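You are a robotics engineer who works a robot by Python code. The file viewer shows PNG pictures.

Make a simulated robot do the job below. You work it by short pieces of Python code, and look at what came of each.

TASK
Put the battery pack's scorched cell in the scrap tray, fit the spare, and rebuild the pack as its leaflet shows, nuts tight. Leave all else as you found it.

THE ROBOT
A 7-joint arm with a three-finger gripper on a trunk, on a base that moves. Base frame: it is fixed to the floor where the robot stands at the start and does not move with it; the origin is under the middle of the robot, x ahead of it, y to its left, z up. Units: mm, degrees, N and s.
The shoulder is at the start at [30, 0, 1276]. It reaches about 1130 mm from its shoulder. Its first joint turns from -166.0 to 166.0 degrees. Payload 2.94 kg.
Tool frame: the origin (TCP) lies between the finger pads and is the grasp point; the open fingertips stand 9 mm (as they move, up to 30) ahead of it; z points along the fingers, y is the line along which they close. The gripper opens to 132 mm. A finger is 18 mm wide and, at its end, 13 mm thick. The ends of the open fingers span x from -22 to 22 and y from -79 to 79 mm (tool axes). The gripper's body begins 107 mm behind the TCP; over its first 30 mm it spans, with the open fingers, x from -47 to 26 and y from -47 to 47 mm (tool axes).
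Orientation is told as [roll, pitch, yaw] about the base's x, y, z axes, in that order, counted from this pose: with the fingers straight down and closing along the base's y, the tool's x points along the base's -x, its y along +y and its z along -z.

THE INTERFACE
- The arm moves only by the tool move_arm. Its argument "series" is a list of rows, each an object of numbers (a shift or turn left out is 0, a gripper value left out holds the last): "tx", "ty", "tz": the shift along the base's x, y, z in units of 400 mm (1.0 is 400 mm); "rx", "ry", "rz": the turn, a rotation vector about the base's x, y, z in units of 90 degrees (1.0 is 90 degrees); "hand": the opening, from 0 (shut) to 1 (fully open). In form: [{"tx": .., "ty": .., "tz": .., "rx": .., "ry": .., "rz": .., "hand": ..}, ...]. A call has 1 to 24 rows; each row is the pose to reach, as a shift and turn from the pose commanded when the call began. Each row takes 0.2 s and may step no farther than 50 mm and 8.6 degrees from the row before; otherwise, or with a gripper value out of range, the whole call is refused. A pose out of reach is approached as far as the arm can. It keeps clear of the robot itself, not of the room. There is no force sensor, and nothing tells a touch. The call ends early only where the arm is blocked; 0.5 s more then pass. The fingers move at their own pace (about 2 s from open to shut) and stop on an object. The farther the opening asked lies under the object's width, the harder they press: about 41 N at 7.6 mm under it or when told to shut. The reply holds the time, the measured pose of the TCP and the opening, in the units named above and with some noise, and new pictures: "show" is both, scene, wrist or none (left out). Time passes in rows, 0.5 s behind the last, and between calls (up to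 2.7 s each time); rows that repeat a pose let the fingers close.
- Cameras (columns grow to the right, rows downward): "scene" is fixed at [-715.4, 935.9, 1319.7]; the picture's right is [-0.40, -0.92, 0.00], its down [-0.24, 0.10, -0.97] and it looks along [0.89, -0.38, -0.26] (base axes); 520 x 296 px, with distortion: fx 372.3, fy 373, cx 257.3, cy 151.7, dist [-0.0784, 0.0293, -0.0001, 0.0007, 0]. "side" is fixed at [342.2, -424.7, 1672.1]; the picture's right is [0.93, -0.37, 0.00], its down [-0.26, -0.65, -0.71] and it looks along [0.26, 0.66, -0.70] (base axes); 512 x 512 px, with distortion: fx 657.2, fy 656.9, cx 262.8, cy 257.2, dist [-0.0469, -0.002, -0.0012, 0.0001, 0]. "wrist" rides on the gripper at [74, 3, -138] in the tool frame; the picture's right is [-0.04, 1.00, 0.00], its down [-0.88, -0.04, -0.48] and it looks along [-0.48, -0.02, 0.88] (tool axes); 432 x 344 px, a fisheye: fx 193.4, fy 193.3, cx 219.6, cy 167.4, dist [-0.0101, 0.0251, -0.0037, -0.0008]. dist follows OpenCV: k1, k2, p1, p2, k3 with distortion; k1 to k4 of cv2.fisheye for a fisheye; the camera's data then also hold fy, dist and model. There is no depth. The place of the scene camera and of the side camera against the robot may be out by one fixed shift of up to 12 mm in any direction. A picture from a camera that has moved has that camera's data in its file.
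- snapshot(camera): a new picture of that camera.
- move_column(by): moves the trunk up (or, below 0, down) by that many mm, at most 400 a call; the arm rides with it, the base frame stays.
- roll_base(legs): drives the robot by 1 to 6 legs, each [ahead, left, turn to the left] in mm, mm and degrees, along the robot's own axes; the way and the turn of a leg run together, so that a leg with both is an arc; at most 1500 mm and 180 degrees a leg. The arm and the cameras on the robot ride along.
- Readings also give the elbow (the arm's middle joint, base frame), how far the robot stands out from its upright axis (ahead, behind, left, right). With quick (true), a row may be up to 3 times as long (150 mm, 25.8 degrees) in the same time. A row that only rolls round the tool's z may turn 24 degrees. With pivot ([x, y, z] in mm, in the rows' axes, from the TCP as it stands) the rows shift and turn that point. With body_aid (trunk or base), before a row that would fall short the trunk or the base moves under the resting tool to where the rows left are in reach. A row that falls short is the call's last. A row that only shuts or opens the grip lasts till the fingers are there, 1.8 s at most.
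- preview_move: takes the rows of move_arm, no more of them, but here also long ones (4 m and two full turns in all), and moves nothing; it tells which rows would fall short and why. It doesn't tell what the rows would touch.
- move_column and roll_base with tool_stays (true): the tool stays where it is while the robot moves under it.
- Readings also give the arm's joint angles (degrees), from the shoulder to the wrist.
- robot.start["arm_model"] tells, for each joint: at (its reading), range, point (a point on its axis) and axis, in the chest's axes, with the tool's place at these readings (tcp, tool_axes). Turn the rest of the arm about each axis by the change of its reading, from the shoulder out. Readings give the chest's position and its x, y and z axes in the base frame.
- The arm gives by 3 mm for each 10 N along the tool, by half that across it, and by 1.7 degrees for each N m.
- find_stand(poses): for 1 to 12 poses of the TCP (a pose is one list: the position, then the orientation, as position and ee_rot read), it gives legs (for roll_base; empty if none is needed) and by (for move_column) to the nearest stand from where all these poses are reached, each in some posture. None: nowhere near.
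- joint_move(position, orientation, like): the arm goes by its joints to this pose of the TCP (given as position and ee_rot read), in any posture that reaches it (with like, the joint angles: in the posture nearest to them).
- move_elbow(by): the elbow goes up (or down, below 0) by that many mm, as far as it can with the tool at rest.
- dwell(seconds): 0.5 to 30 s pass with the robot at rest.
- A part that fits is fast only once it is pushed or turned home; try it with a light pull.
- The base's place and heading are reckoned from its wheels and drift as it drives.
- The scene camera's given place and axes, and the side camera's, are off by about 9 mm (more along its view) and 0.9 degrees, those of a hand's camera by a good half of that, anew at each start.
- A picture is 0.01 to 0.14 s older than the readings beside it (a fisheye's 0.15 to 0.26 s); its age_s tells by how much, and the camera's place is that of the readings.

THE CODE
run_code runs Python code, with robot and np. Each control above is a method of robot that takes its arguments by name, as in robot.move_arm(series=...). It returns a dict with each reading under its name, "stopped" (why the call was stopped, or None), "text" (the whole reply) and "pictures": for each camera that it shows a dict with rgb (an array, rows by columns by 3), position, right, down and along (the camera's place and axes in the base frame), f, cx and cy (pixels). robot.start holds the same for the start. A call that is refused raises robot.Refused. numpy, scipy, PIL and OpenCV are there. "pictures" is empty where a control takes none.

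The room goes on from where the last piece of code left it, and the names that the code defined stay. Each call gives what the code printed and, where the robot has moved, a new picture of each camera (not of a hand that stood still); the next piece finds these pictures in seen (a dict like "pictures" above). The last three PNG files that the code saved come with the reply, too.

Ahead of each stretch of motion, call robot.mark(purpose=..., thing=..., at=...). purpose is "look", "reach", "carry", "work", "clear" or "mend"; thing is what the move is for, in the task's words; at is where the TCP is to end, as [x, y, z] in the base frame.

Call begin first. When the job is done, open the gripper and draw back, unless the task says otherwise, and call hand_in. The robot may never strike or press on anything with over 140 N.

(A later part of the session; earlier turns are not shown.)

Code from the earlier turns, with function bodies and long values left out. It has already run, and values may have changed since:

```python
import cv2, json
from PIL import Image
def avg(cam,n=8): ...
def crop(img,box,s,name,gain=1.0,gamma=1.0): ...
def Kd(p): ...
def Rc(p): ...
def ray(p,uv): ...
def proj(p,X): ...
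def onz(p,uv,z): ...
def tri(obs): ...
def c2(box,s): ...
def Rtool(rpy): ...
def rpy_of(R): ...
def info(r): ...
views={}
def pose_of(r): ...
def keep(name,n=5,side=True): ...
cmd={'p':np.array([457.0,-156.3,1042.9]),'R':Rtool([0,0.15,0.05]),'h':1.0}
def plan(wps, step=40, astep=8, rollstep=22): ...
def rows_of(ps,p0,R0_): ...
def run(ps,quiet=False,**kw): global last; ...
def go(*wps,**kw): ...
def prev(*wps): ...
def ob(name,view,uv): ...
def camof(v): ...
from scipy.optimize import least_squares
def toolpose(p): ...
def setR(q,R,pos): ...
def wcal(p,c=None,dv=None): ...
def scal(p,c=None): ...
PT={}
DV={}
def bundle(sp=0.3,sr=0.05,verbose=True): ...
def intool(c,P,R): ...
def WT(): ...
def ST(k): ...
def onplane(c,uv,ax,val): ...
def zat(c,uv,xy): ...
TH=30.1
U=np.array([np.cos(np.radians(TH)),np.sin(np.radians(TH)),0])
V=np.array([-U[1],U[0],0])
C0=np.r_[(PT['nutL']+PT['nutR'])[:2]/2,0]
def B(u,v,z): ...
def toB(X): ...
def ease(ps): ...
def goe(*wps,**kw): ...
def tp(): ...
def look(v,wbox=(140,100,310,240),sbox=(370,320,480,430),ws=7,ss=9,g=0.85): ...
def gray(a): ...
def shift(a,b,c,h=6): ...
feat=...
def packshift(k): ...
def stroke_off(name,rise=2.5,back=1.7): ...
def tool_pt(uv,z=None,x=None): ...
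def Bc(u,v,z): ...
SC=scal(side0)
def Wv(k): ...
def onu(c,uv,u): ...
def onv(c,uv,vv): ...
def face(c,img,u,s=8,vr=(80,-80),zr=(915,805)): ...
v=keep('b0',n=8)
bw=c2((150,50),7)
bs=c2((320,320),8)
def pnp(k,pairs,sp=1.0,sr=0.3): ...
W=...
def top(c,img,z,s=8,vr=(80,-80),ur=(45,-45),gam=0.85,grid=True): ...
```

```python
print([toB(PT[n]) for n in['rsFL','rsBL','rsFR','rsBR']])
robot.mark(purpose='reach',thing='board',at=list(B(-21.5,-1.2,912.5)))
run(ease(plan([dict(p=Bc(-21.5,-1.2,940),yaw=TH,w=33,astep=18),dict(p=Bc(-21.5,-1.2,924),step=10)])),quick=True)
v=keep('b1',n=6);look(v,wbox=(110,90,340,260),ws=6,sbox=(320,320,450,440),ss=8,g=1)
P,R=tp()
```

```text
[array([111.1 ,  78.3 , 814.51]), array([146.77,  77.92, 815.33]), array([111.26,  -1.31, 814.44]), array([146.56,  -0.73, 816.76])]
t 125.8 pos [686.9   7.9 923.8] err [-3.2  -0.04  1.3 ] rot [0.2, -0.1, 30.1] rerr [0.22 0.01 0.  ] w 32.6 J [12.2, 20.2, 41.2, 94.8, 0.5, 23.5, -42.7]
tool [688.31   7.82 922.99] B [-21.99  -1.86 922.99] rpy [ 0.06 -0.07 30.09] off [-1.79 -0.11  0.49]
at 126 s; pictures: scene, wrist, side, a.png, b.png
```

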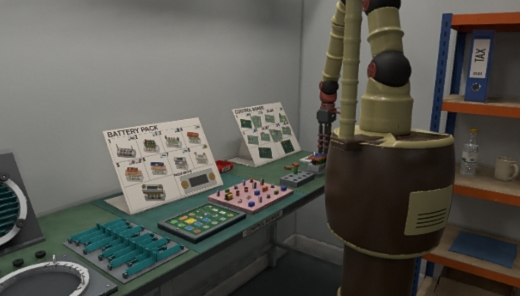

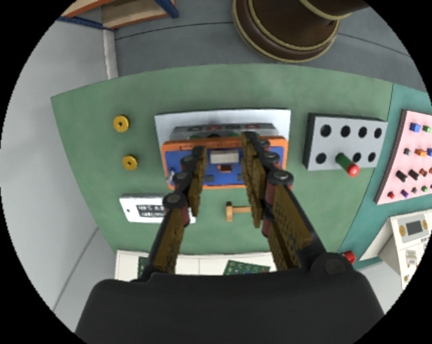

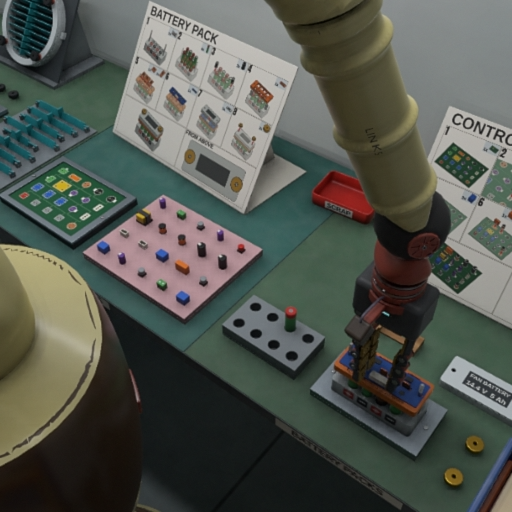

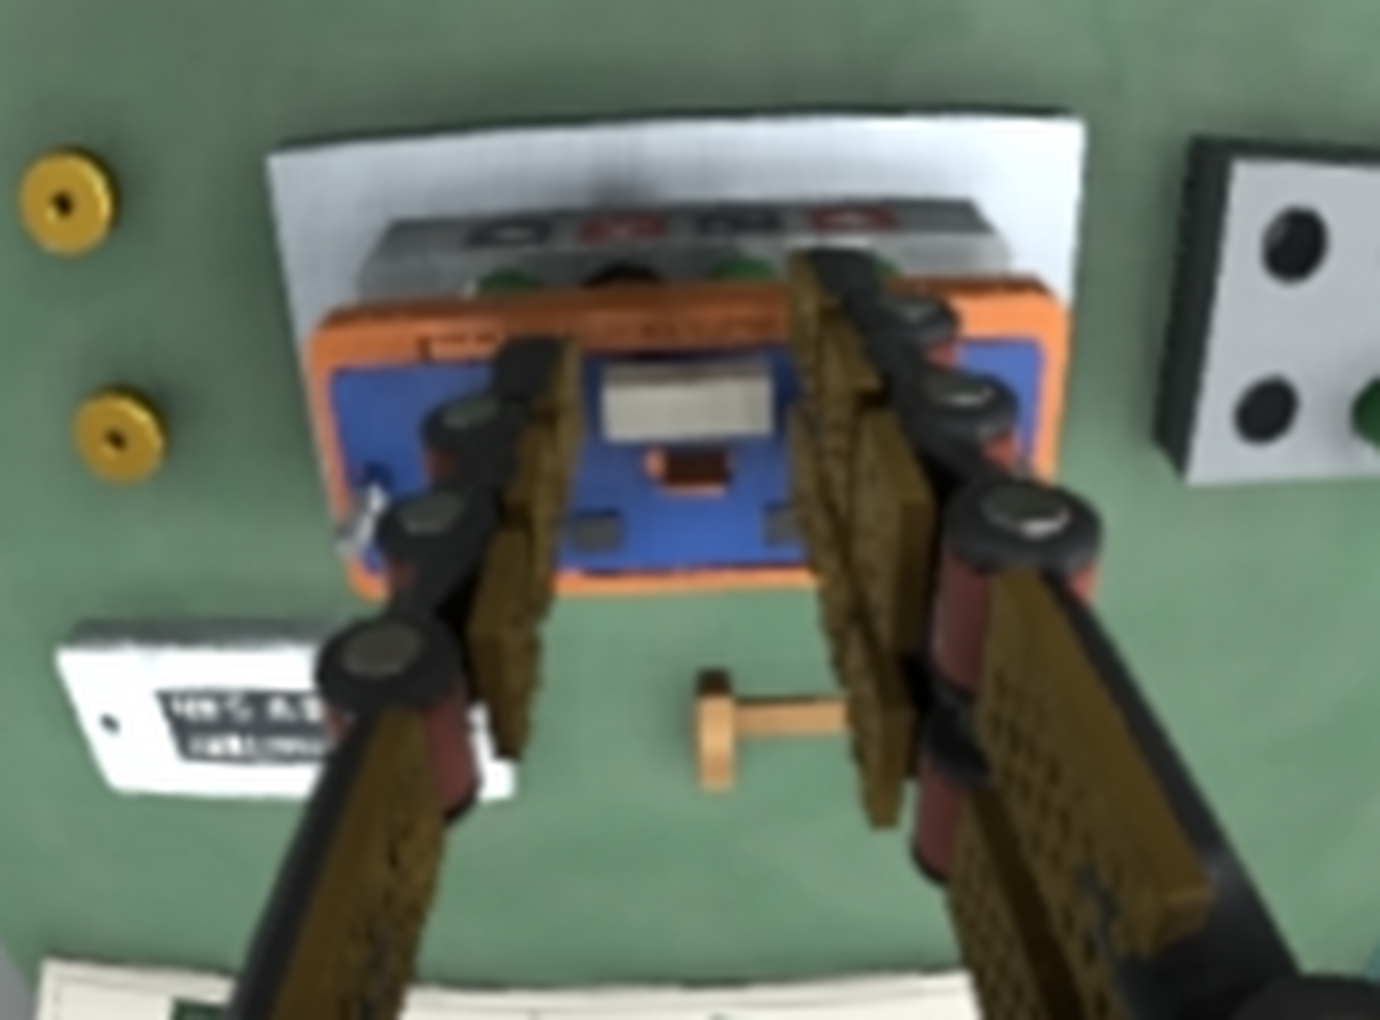

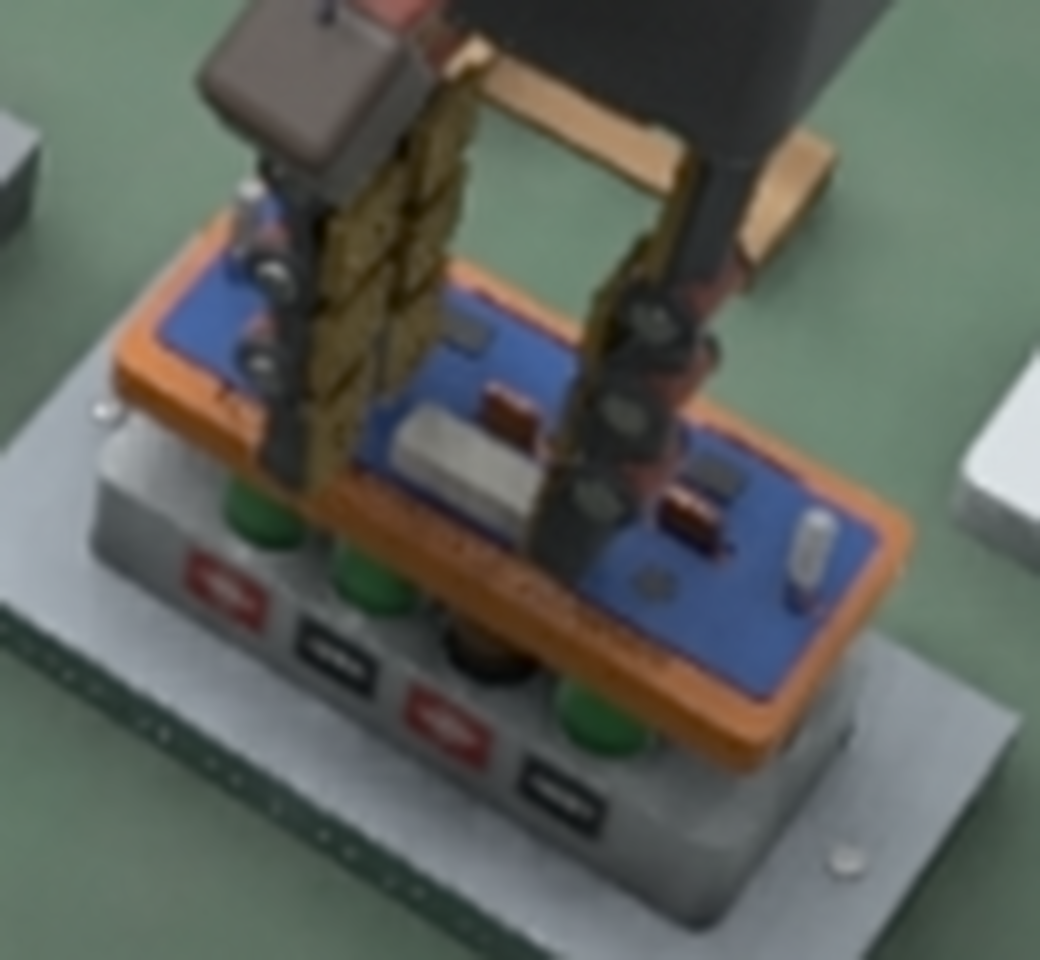

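```python
b1=c2((110,90),6)
W=pnp('b1',[('plFL',b1(1086,120)),('plFR',b1(268,158)),('parkR',b1(62,204)),('parkL',b1(116,439)),('h14',b1(1294,244)),('h24',b1(1266,409)),('rackFR',b1(1231,157)),('rackBR',b1(1187,482))])
P,R=toolpose(views['b1']['w']);print('true tool',toB(P+DV['b1'][:3]),'cmd',toB(cmd['p']))
print('plug',toB(onz(W,[b1(604,441),b1(772,436)],889.4)))
go(dict(p=Bc(-21.0,-1.2,913),step=6),dict(w=21))
v=keep('b2',n=4)
robot.mark(purpose='carry',thing='board',at=list(B(107.7,39,847)))
goe(dict(d=[0,0,9],n=2))
v=keep('b3',n=6);look(v,wbox=(110,90,340,260),ws=6,sbox=(320,320,450,440),ss=8,g=1)
```

```text
b1 dv [-0.68 -0.28  1.66  0.06 -0.02 -0.06] res 0.6671355654365669
true tool [-22.72  -1.76 924.65] cmd [-20.38  -2.66 922.5 ]
plug [[ -9.32 -15.8  889.4 ]
 [ -8.89  12.69 889.4 ]]
t 127.7 pos [688.4   7.8 913.1] err [-2.14 -0.39  1.6 ] rot [0.3, 0.0, 30.1] rerr [ 0.26  0.15 -0.  ] w 27.9 J [12.1, 21.5, 41.5, 94.0, 0.5, 22.9, -42.7]
t 128.7 pos [688.7   9.  922.1] err [-1.84  0.81  1.6 ] rot [0.3, 0.0, 30.1] rerr [ 0.26  0.15 -0.  ] w 27.9 J [12.0, 20.6, 41.2, 94.5, 0.5, 23.6, -42.5]
at 129 s; pictures: scene, wrist, side, a.png, b.png
```

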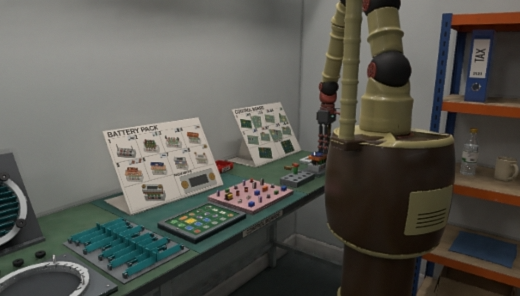

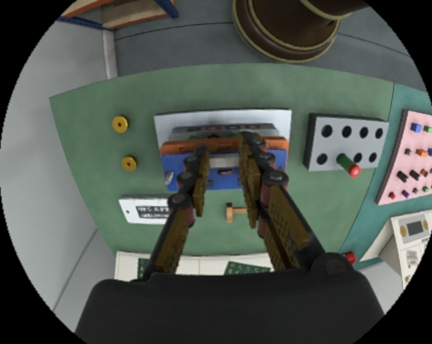

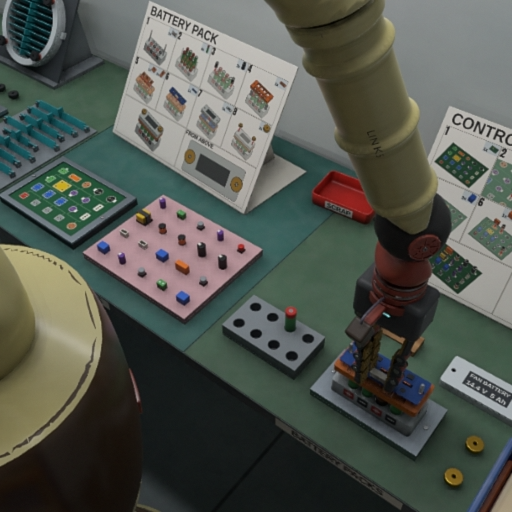

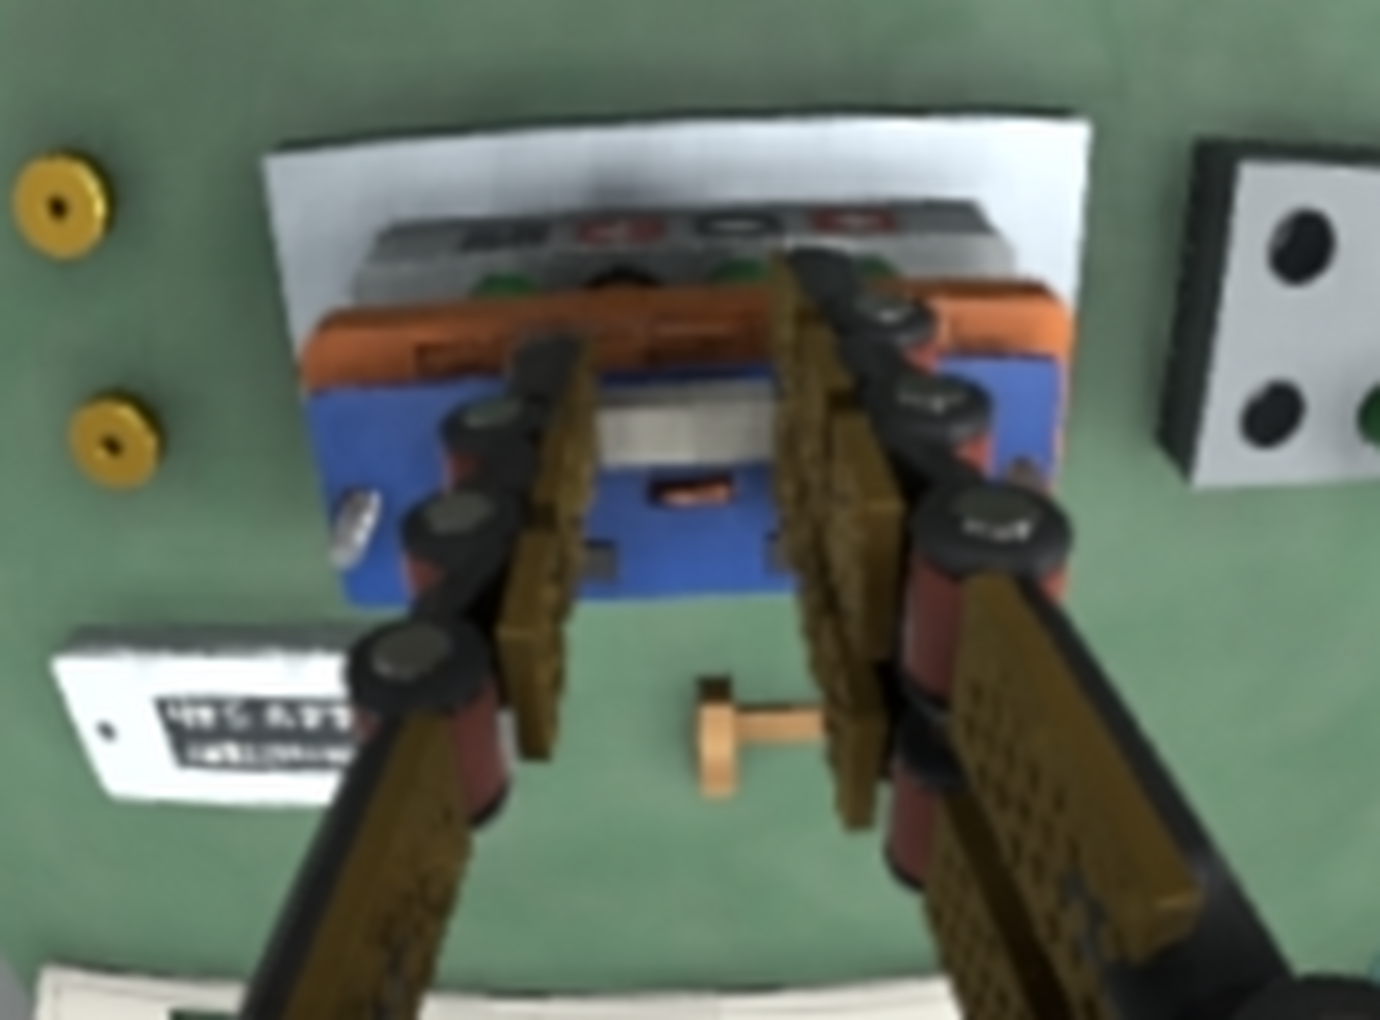

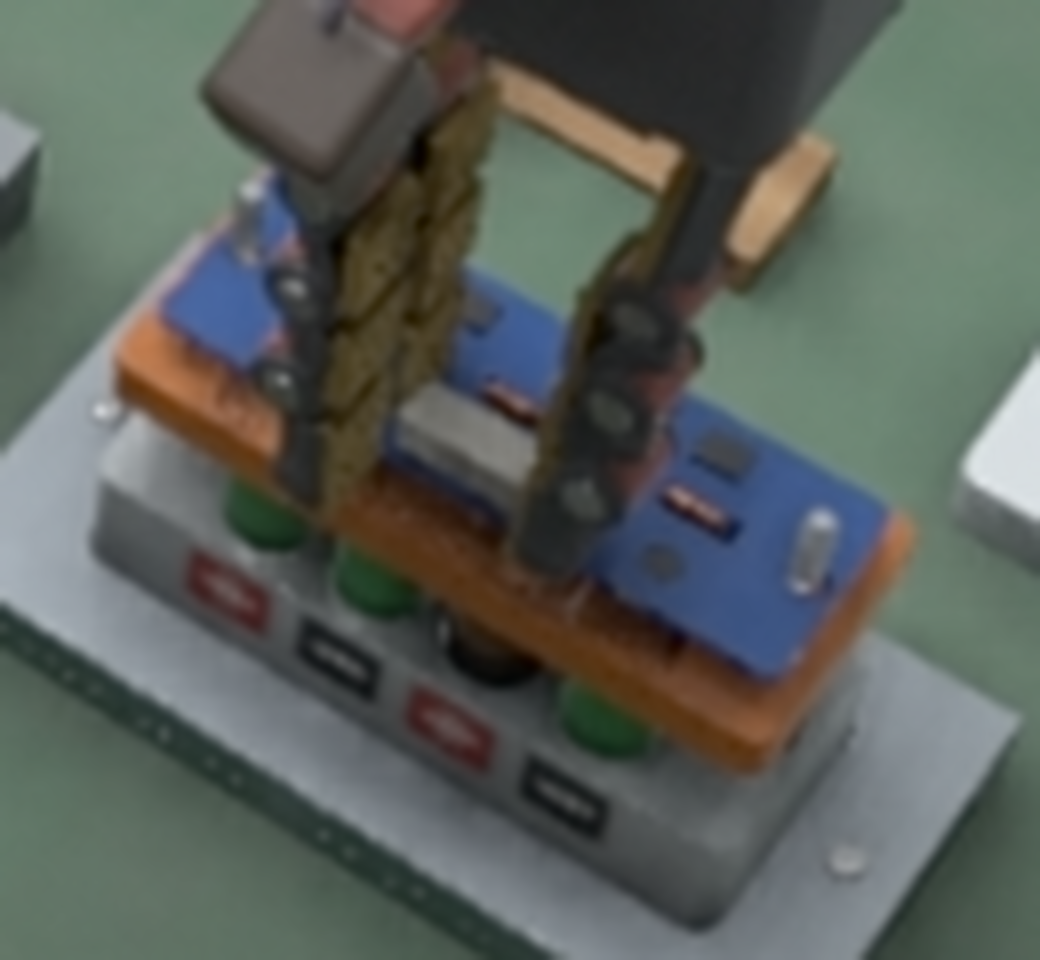

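```python
goe(dict(p=Bc(-21,-1.2,945),step=8))
v=keep('b4',n=6)
goe(dict(p=Bc(0,5,953),step=25),dict(p=Bc(75,28,950),step=40),dict(p=Bc(106,37,915),step=35),dict(p=Bc(108.3,38.4,862),step=30),dict(p=Bc(108.3,38.4,848.3),step=7))
v=keep('b5',n=6);look(v,wbox=(110,20,340,260),ws=5,sbox=(320,290,450,440),ss=7,g=1)
crop(views['b4']['w']['f32'],(110,90,340,260),6,'c.png')
```

```text
t 129.9 pos [690.    8.7 945.3] err [-0.54  0.51  1.8 ] rot [0.3, 0.0, 30.1] rerr [ 0.26  0.15 -0.  ] w 27.9 J [12.0, 18.5, 40.1, 95.5, 0.4, 25.7, -42.4]
t 132.3 pos [781.3 108.1 847. ] err [-1.24  0.81  0.2 ] rot [0.1, 0.1, 30.2] rerr [0.04 0.14 0.1 ] w 27.9 J [0.5, 36.9, 38.0, 78.8, 0.3, 26.0, -30.9]
at 132 s; pictures: scene, wrist, side, a.png, b.png, c.png
```

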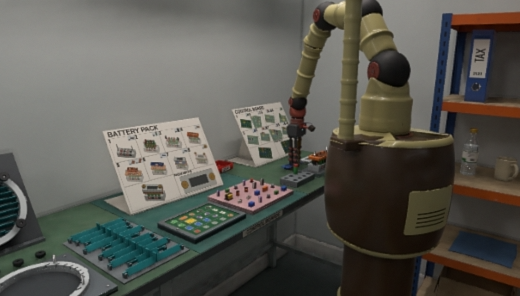

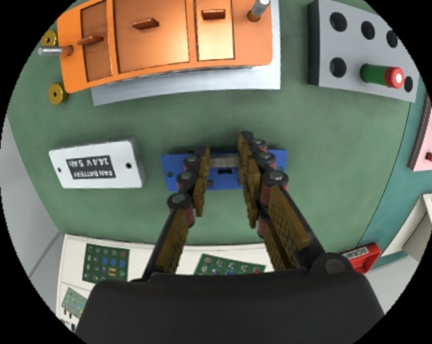

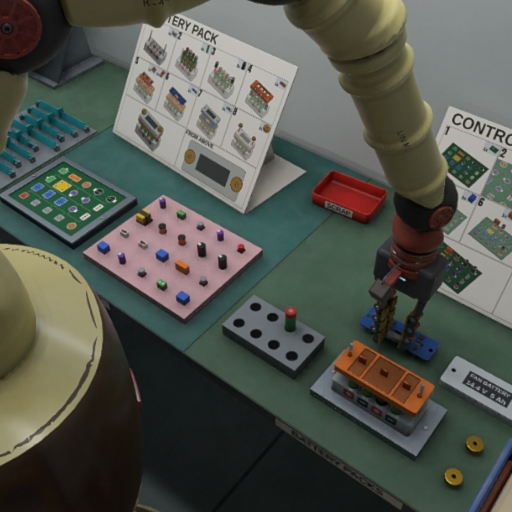

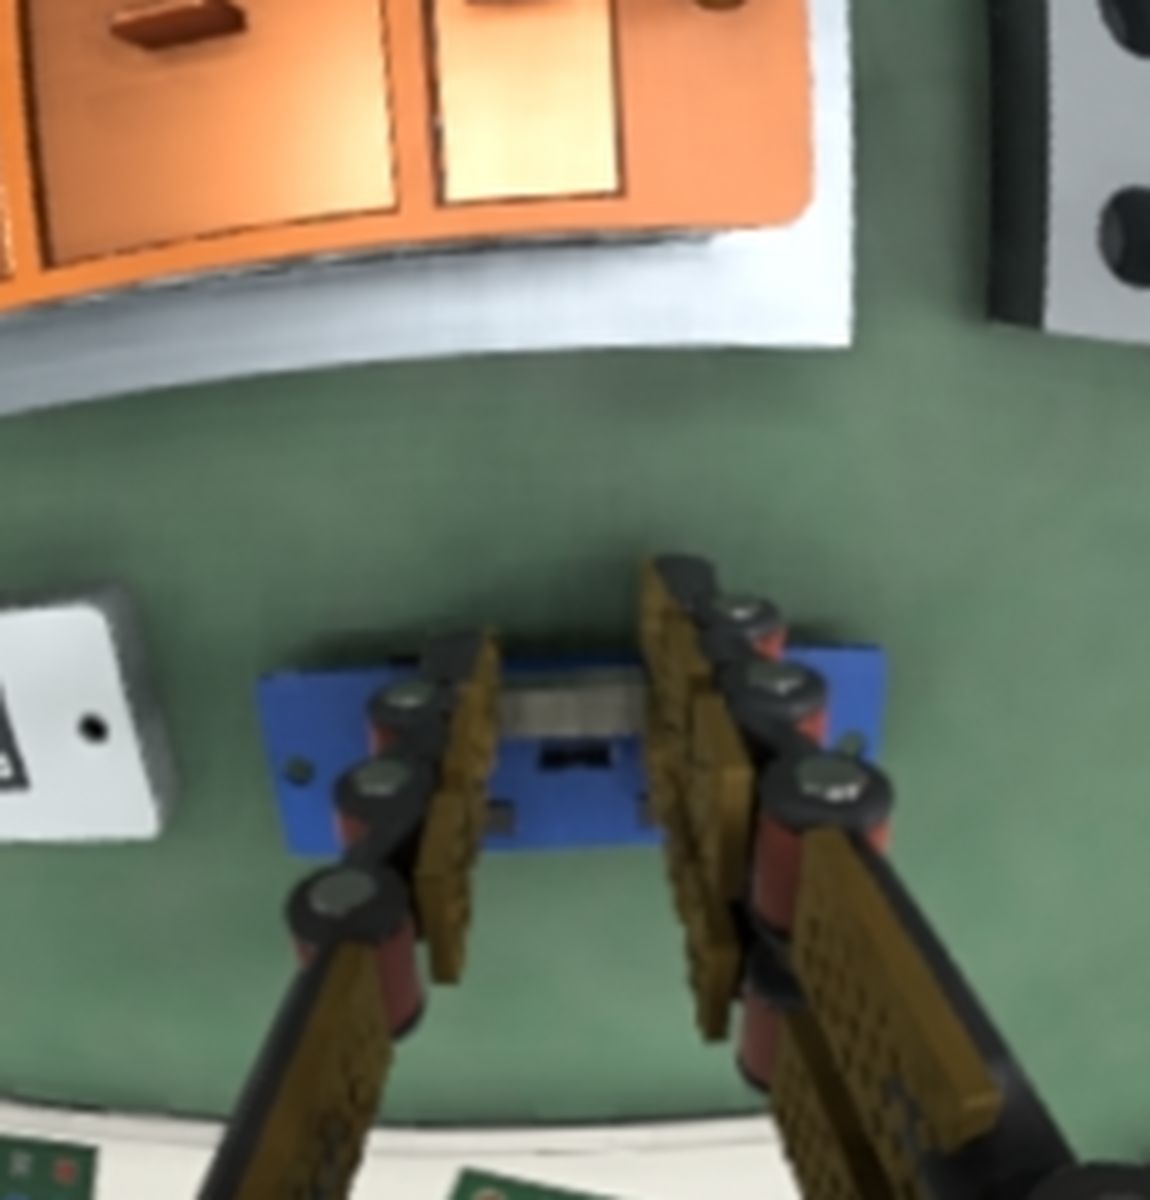

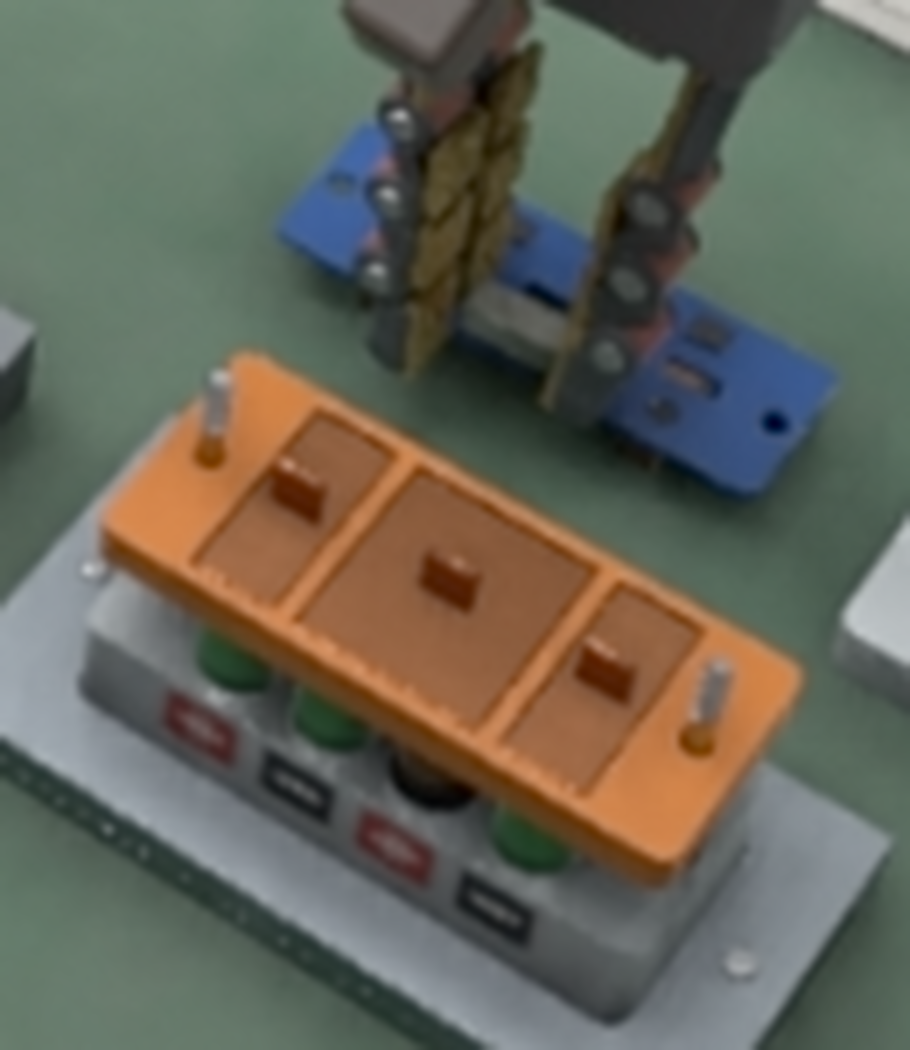

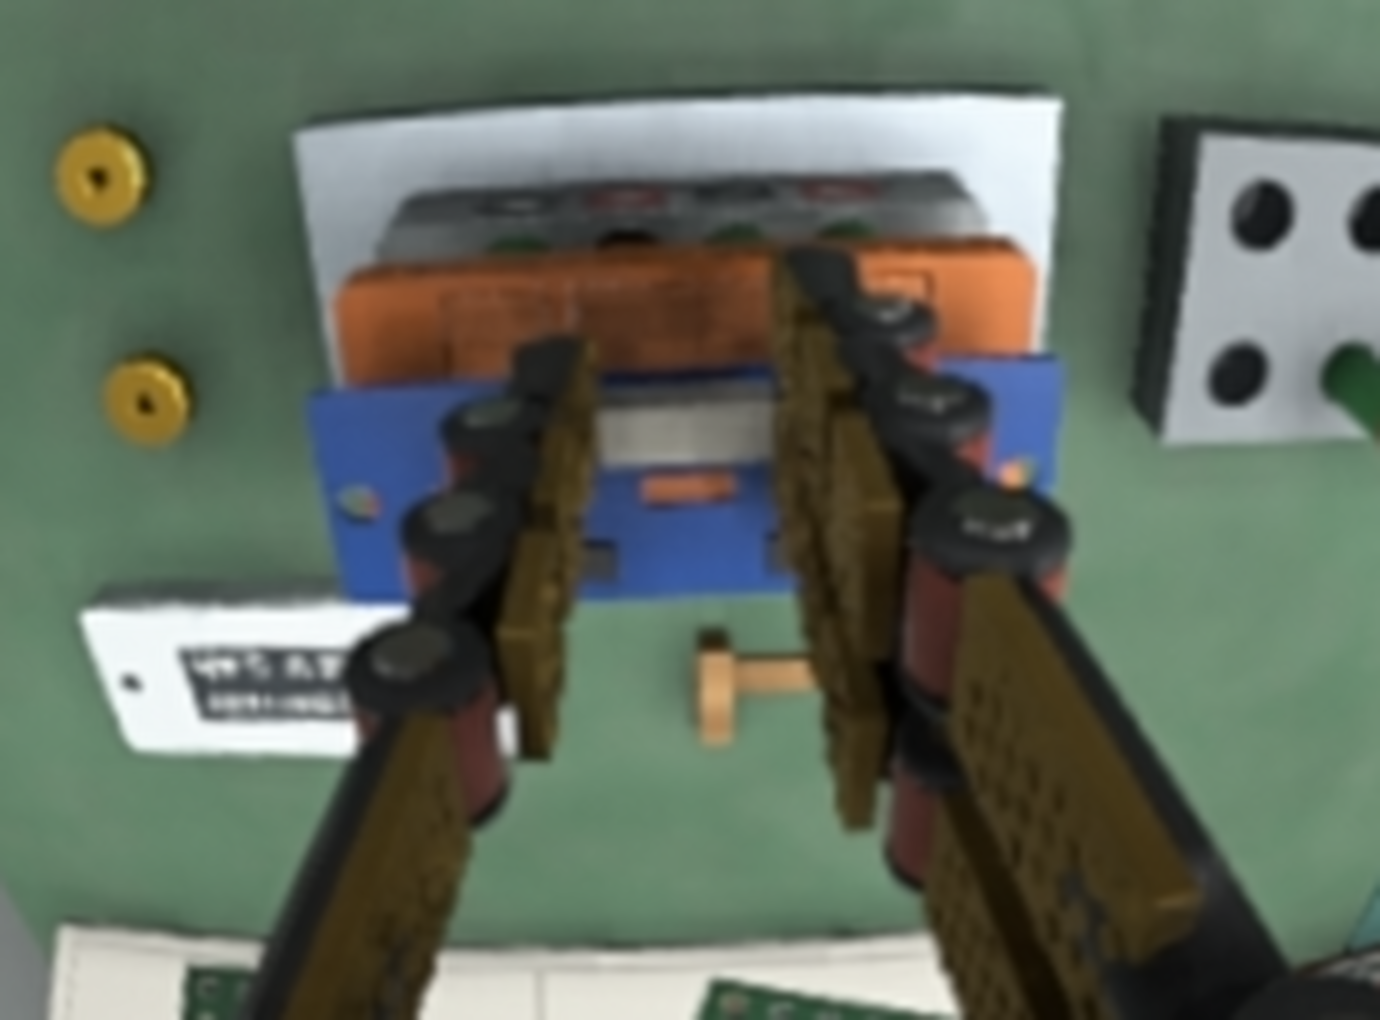

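```python
robot.mark(purpose='clear',thing='board',at=list(B(108,38,900)))
go(dict(w=34),quiet=True)
v=keep('b6',n=4);BOARD_PARK=cmd['p'].copy()
robot.mark(purpose='reach',thing='holder with bus bars',at=list(B(0,0,900)))
run(ease(plan([dict(p=Bc(108.3,38.4,880),step=17),dict(p=Bc(95,34,950),dyaw=-20,astep=20,w=72,step=40),dict(p=Bc(25,8,965),dyaw=-50,astep=20),dict(p=Bc(-0.3,-0.8,945),yaw=TH-90,astep=20)])),quick=True)
v=keep('h0',n=6);look(v,wbox=(150,50,300,220),ws=7,sbox=(320,290,450,440),ss=7,g=1)
```

```text
t 135.4 pos [705.9  21.  945.6] err [-2.34  2.09  2.1 ] rot [0.1, 0.0, -59.9] rerr [ 0.05 -0.09  0.  ] w 72.1 J [10.3, 19.6, 39.6, 93.5, 0.1, 27.1, 49.5]
at 135 s; pictures: scene, wrist, side, a.png, b.png
```

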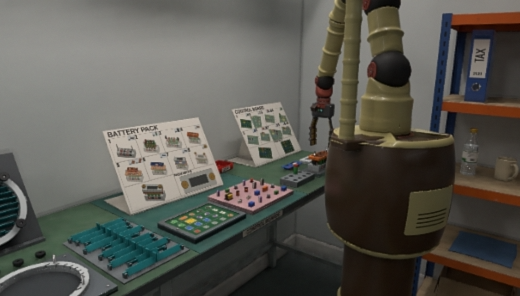

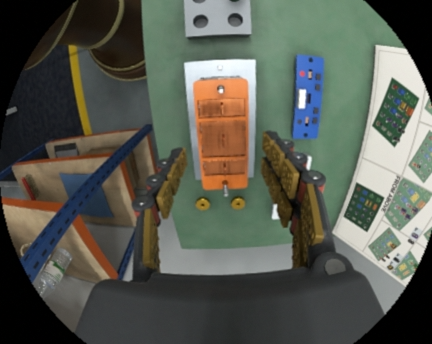

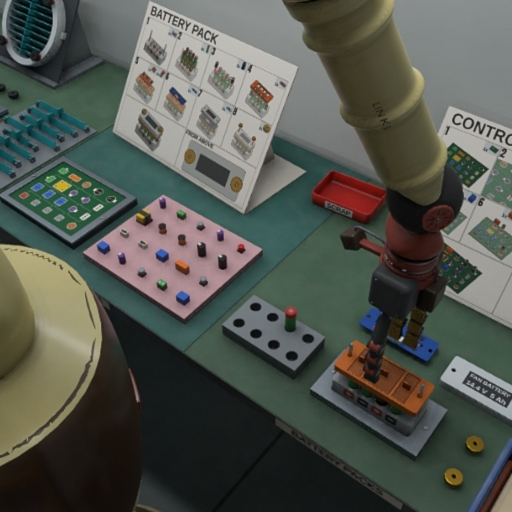

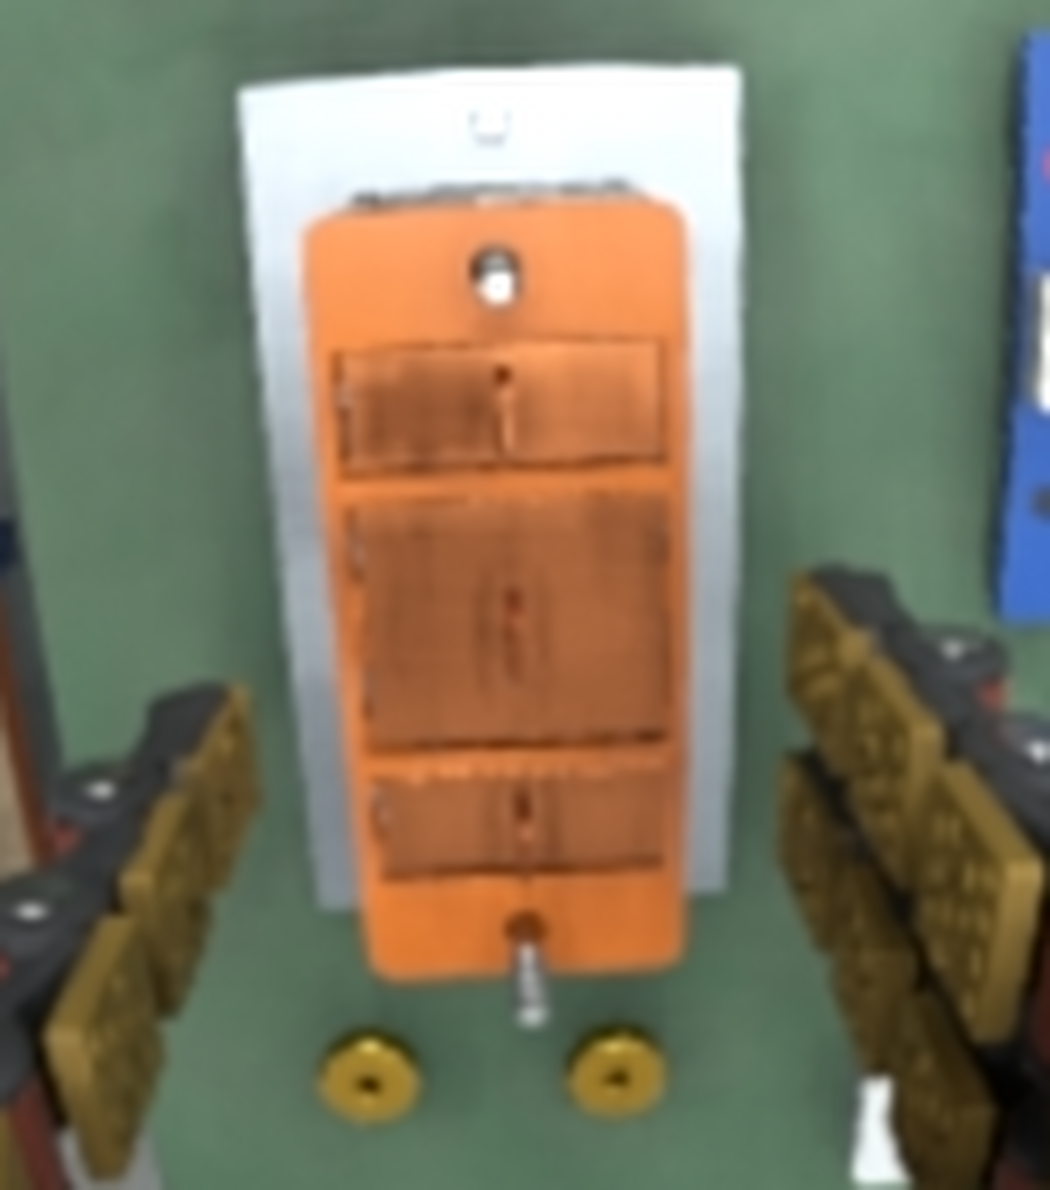

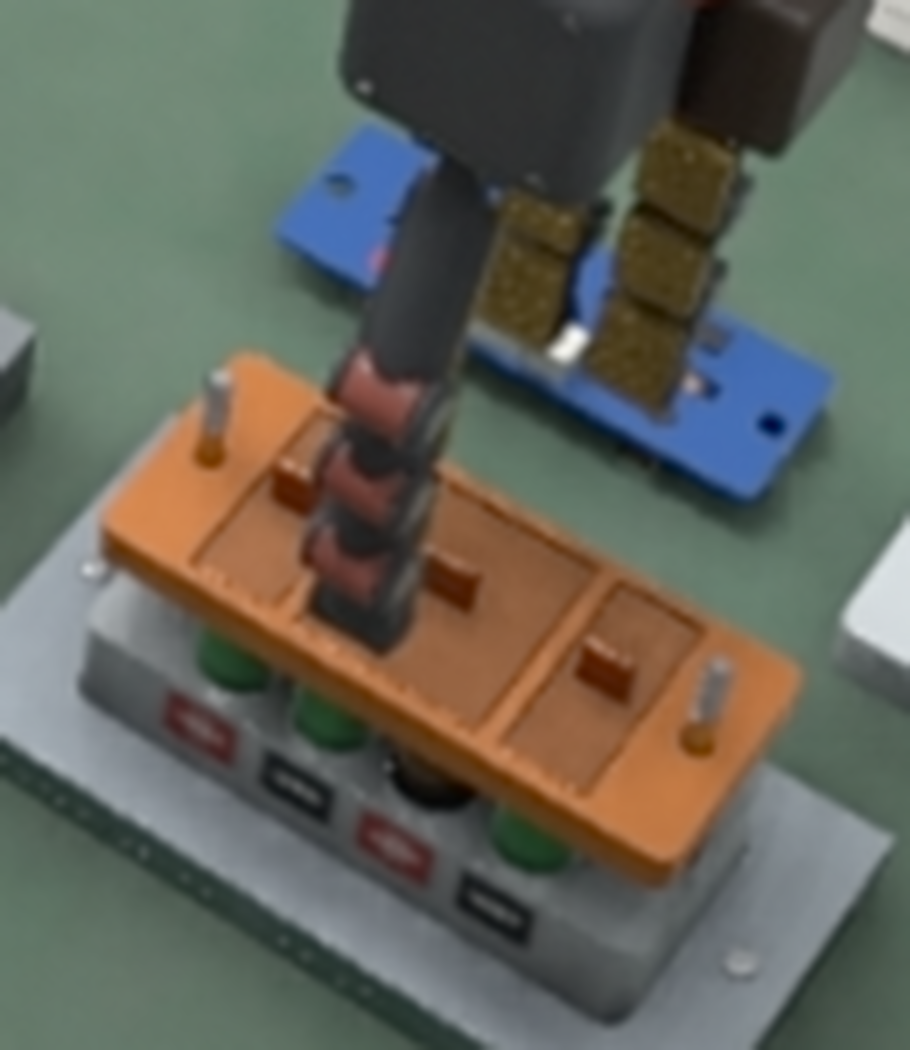

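```python
goe(dict(p=Bc(-0.3,-0.8,899.7),w=70,step=22))
v=keep('h1',n=4)
go(dict(w=48))
v=keep('h2',n=4)
robot.mark(purpose='carry',thing='holder with bus bars',at=list(B(125,205,831)))
goe(dict(d=[0,0,7],n=3))
v=keep('h3',n=6);look(v,wbox=(150,50,300,230),ws=6,sbox=(320,310,450,440),ss=8,g=1)
print({n:np.round(shift(views['h0']['s']['f32'],v['s']['f32'],feat[n]).astype(float),2).tolist() for n in['mk1','mk3','mk4']})
```

```text
t 136.8 pos [706.5  19.3 900.1] err [-1.74  0.39  1.9 ] rot [0.0, -0.2, -59.9] rerr [-0.17 -0.1  -0.  ] w 69.2 J [10.3, 24.2, 41.4, 91.0, -0.3, 22.9, 50.0]
t 137.9 pos [706.4  19.  900.6] err [-1.84  0.09  2.4 ] rot [0.0, -0.2, -59.9] rerr [-0.17 -0.1  -0.  ] w 57.9 J [10.3, 24.2, 41.4, 91.1, -0.3, 23.0, 49.9]
t 139.0 pos [706.4  19.1 904.9] err [-1.84  0.19 -0.3 ] rot [0.0, -0.2, -59.9] rerr [-0.17 -0.1  -0.  ] w 57.9 J [10.4, 23.5, 41.3, 91.5, -0.2, 23.3, 49.9]
{'mk1': [-0.03, 0.17], 'mk3': [0.06, 0.4], 'mk4': [-0.17, 0.31]}
at 139 s; pictures: scene, wrist, side, a.png, b.png
```

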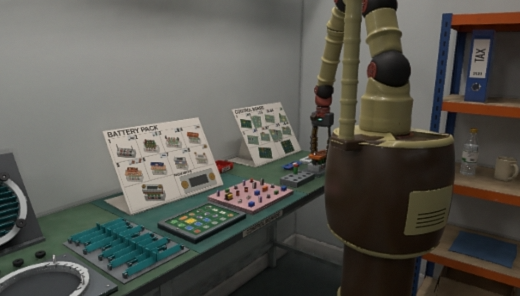

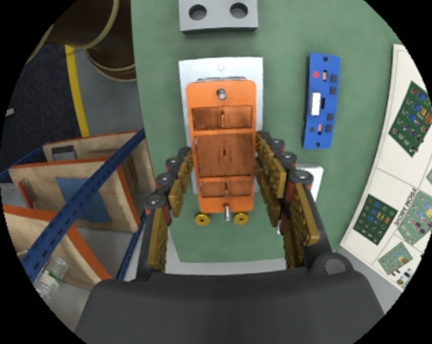

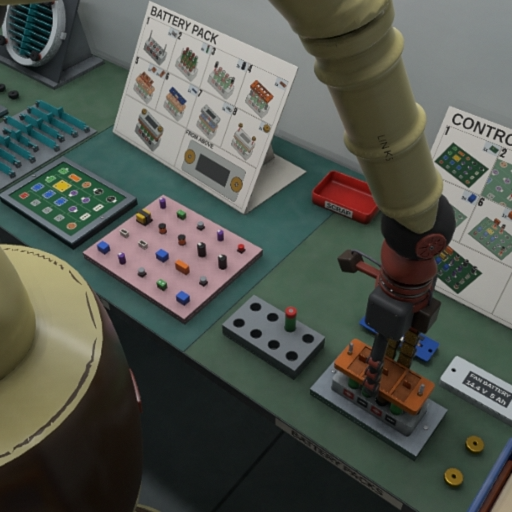

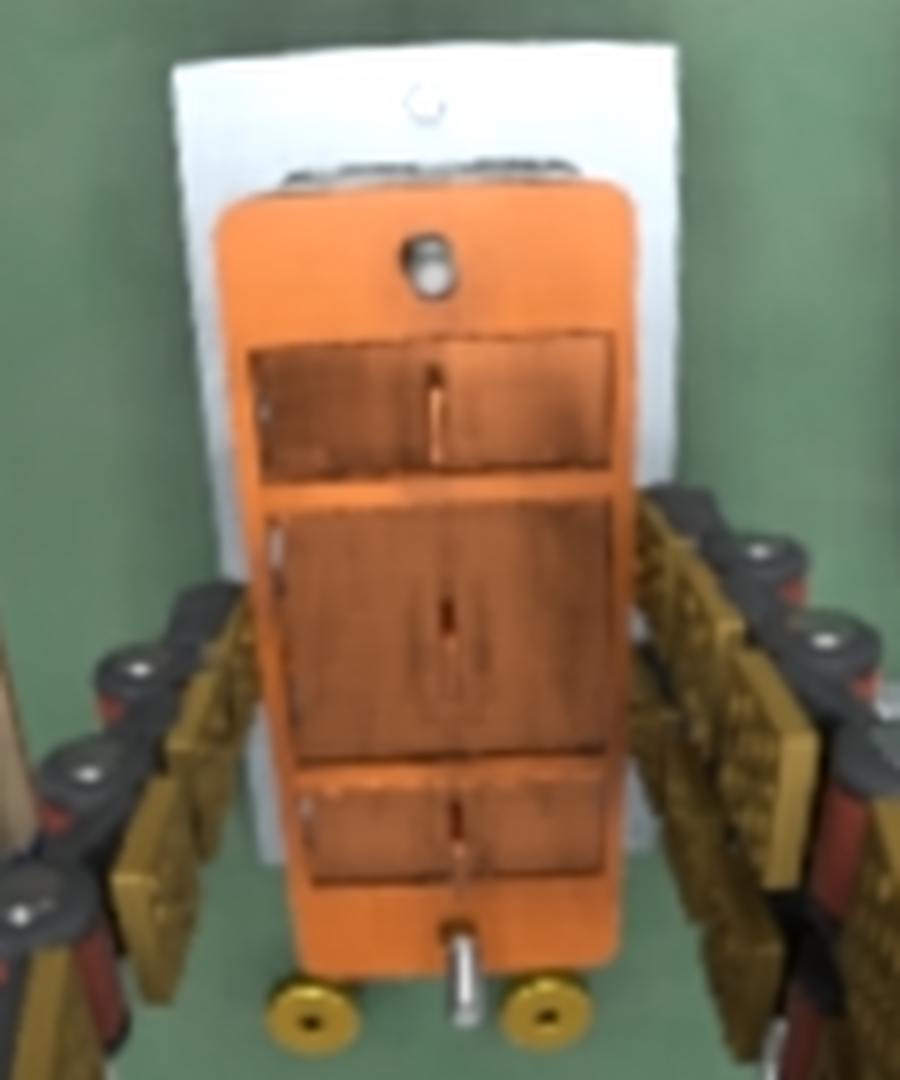

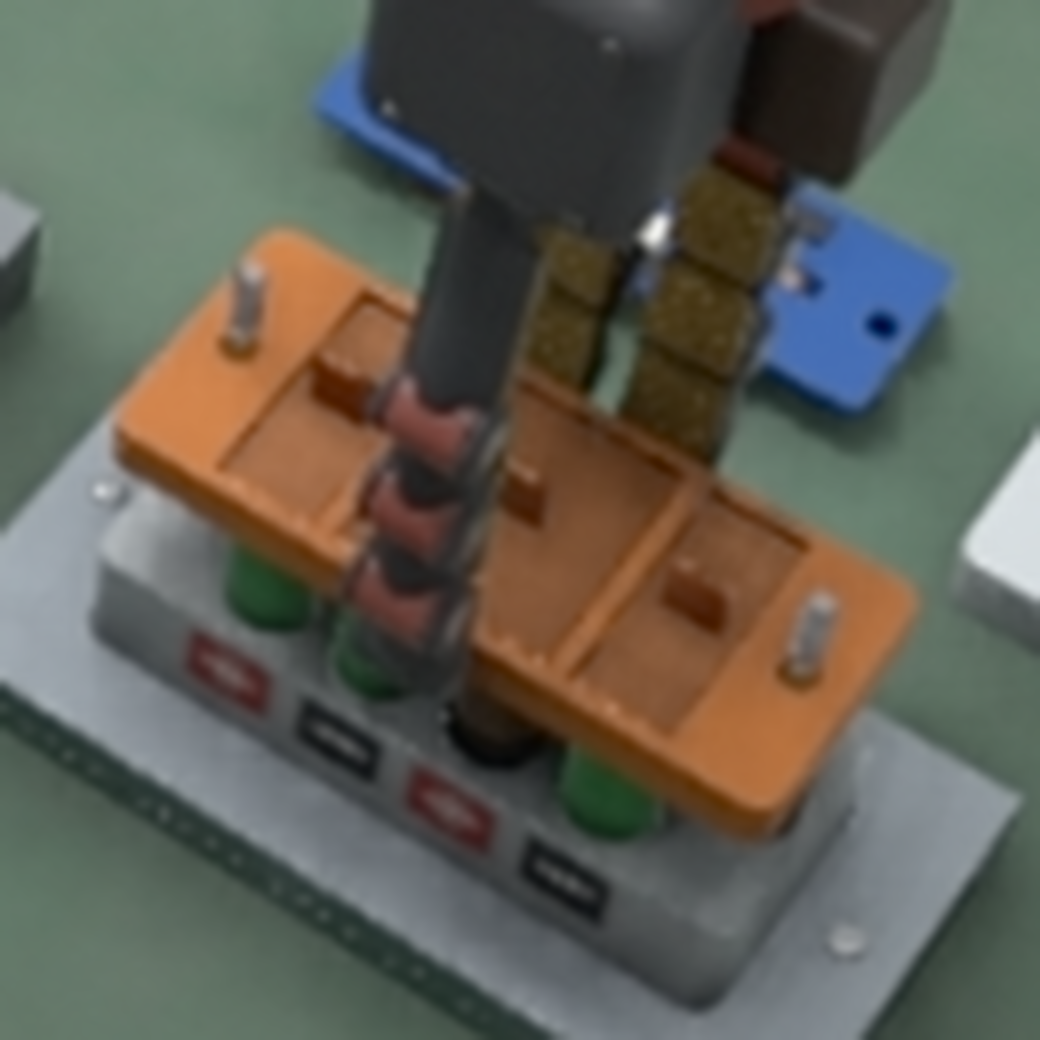

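```python
goe(dict(p=Bc(-0.3,-0.8,941),step=8))
v=keep('h4',n=6);look(v,wbox=(150,50,300,230),ws=6,sbox=(320,310,450,440),ss=8,g=1)
```

```text
t 140.5 pos [706.5  18.5 939.7] err [-1.74 -0.41  0.2 ] rot [-0.1, -0.2, -59.9] rerr [-0.22 -0.01 -0.  ] w 57.9 J [10.3, 20.1, 39.9, 93.3, -0.3, 26.5, 50.0]
at 141 s; pictures: scene, wrist, side, a.png, b.png
```

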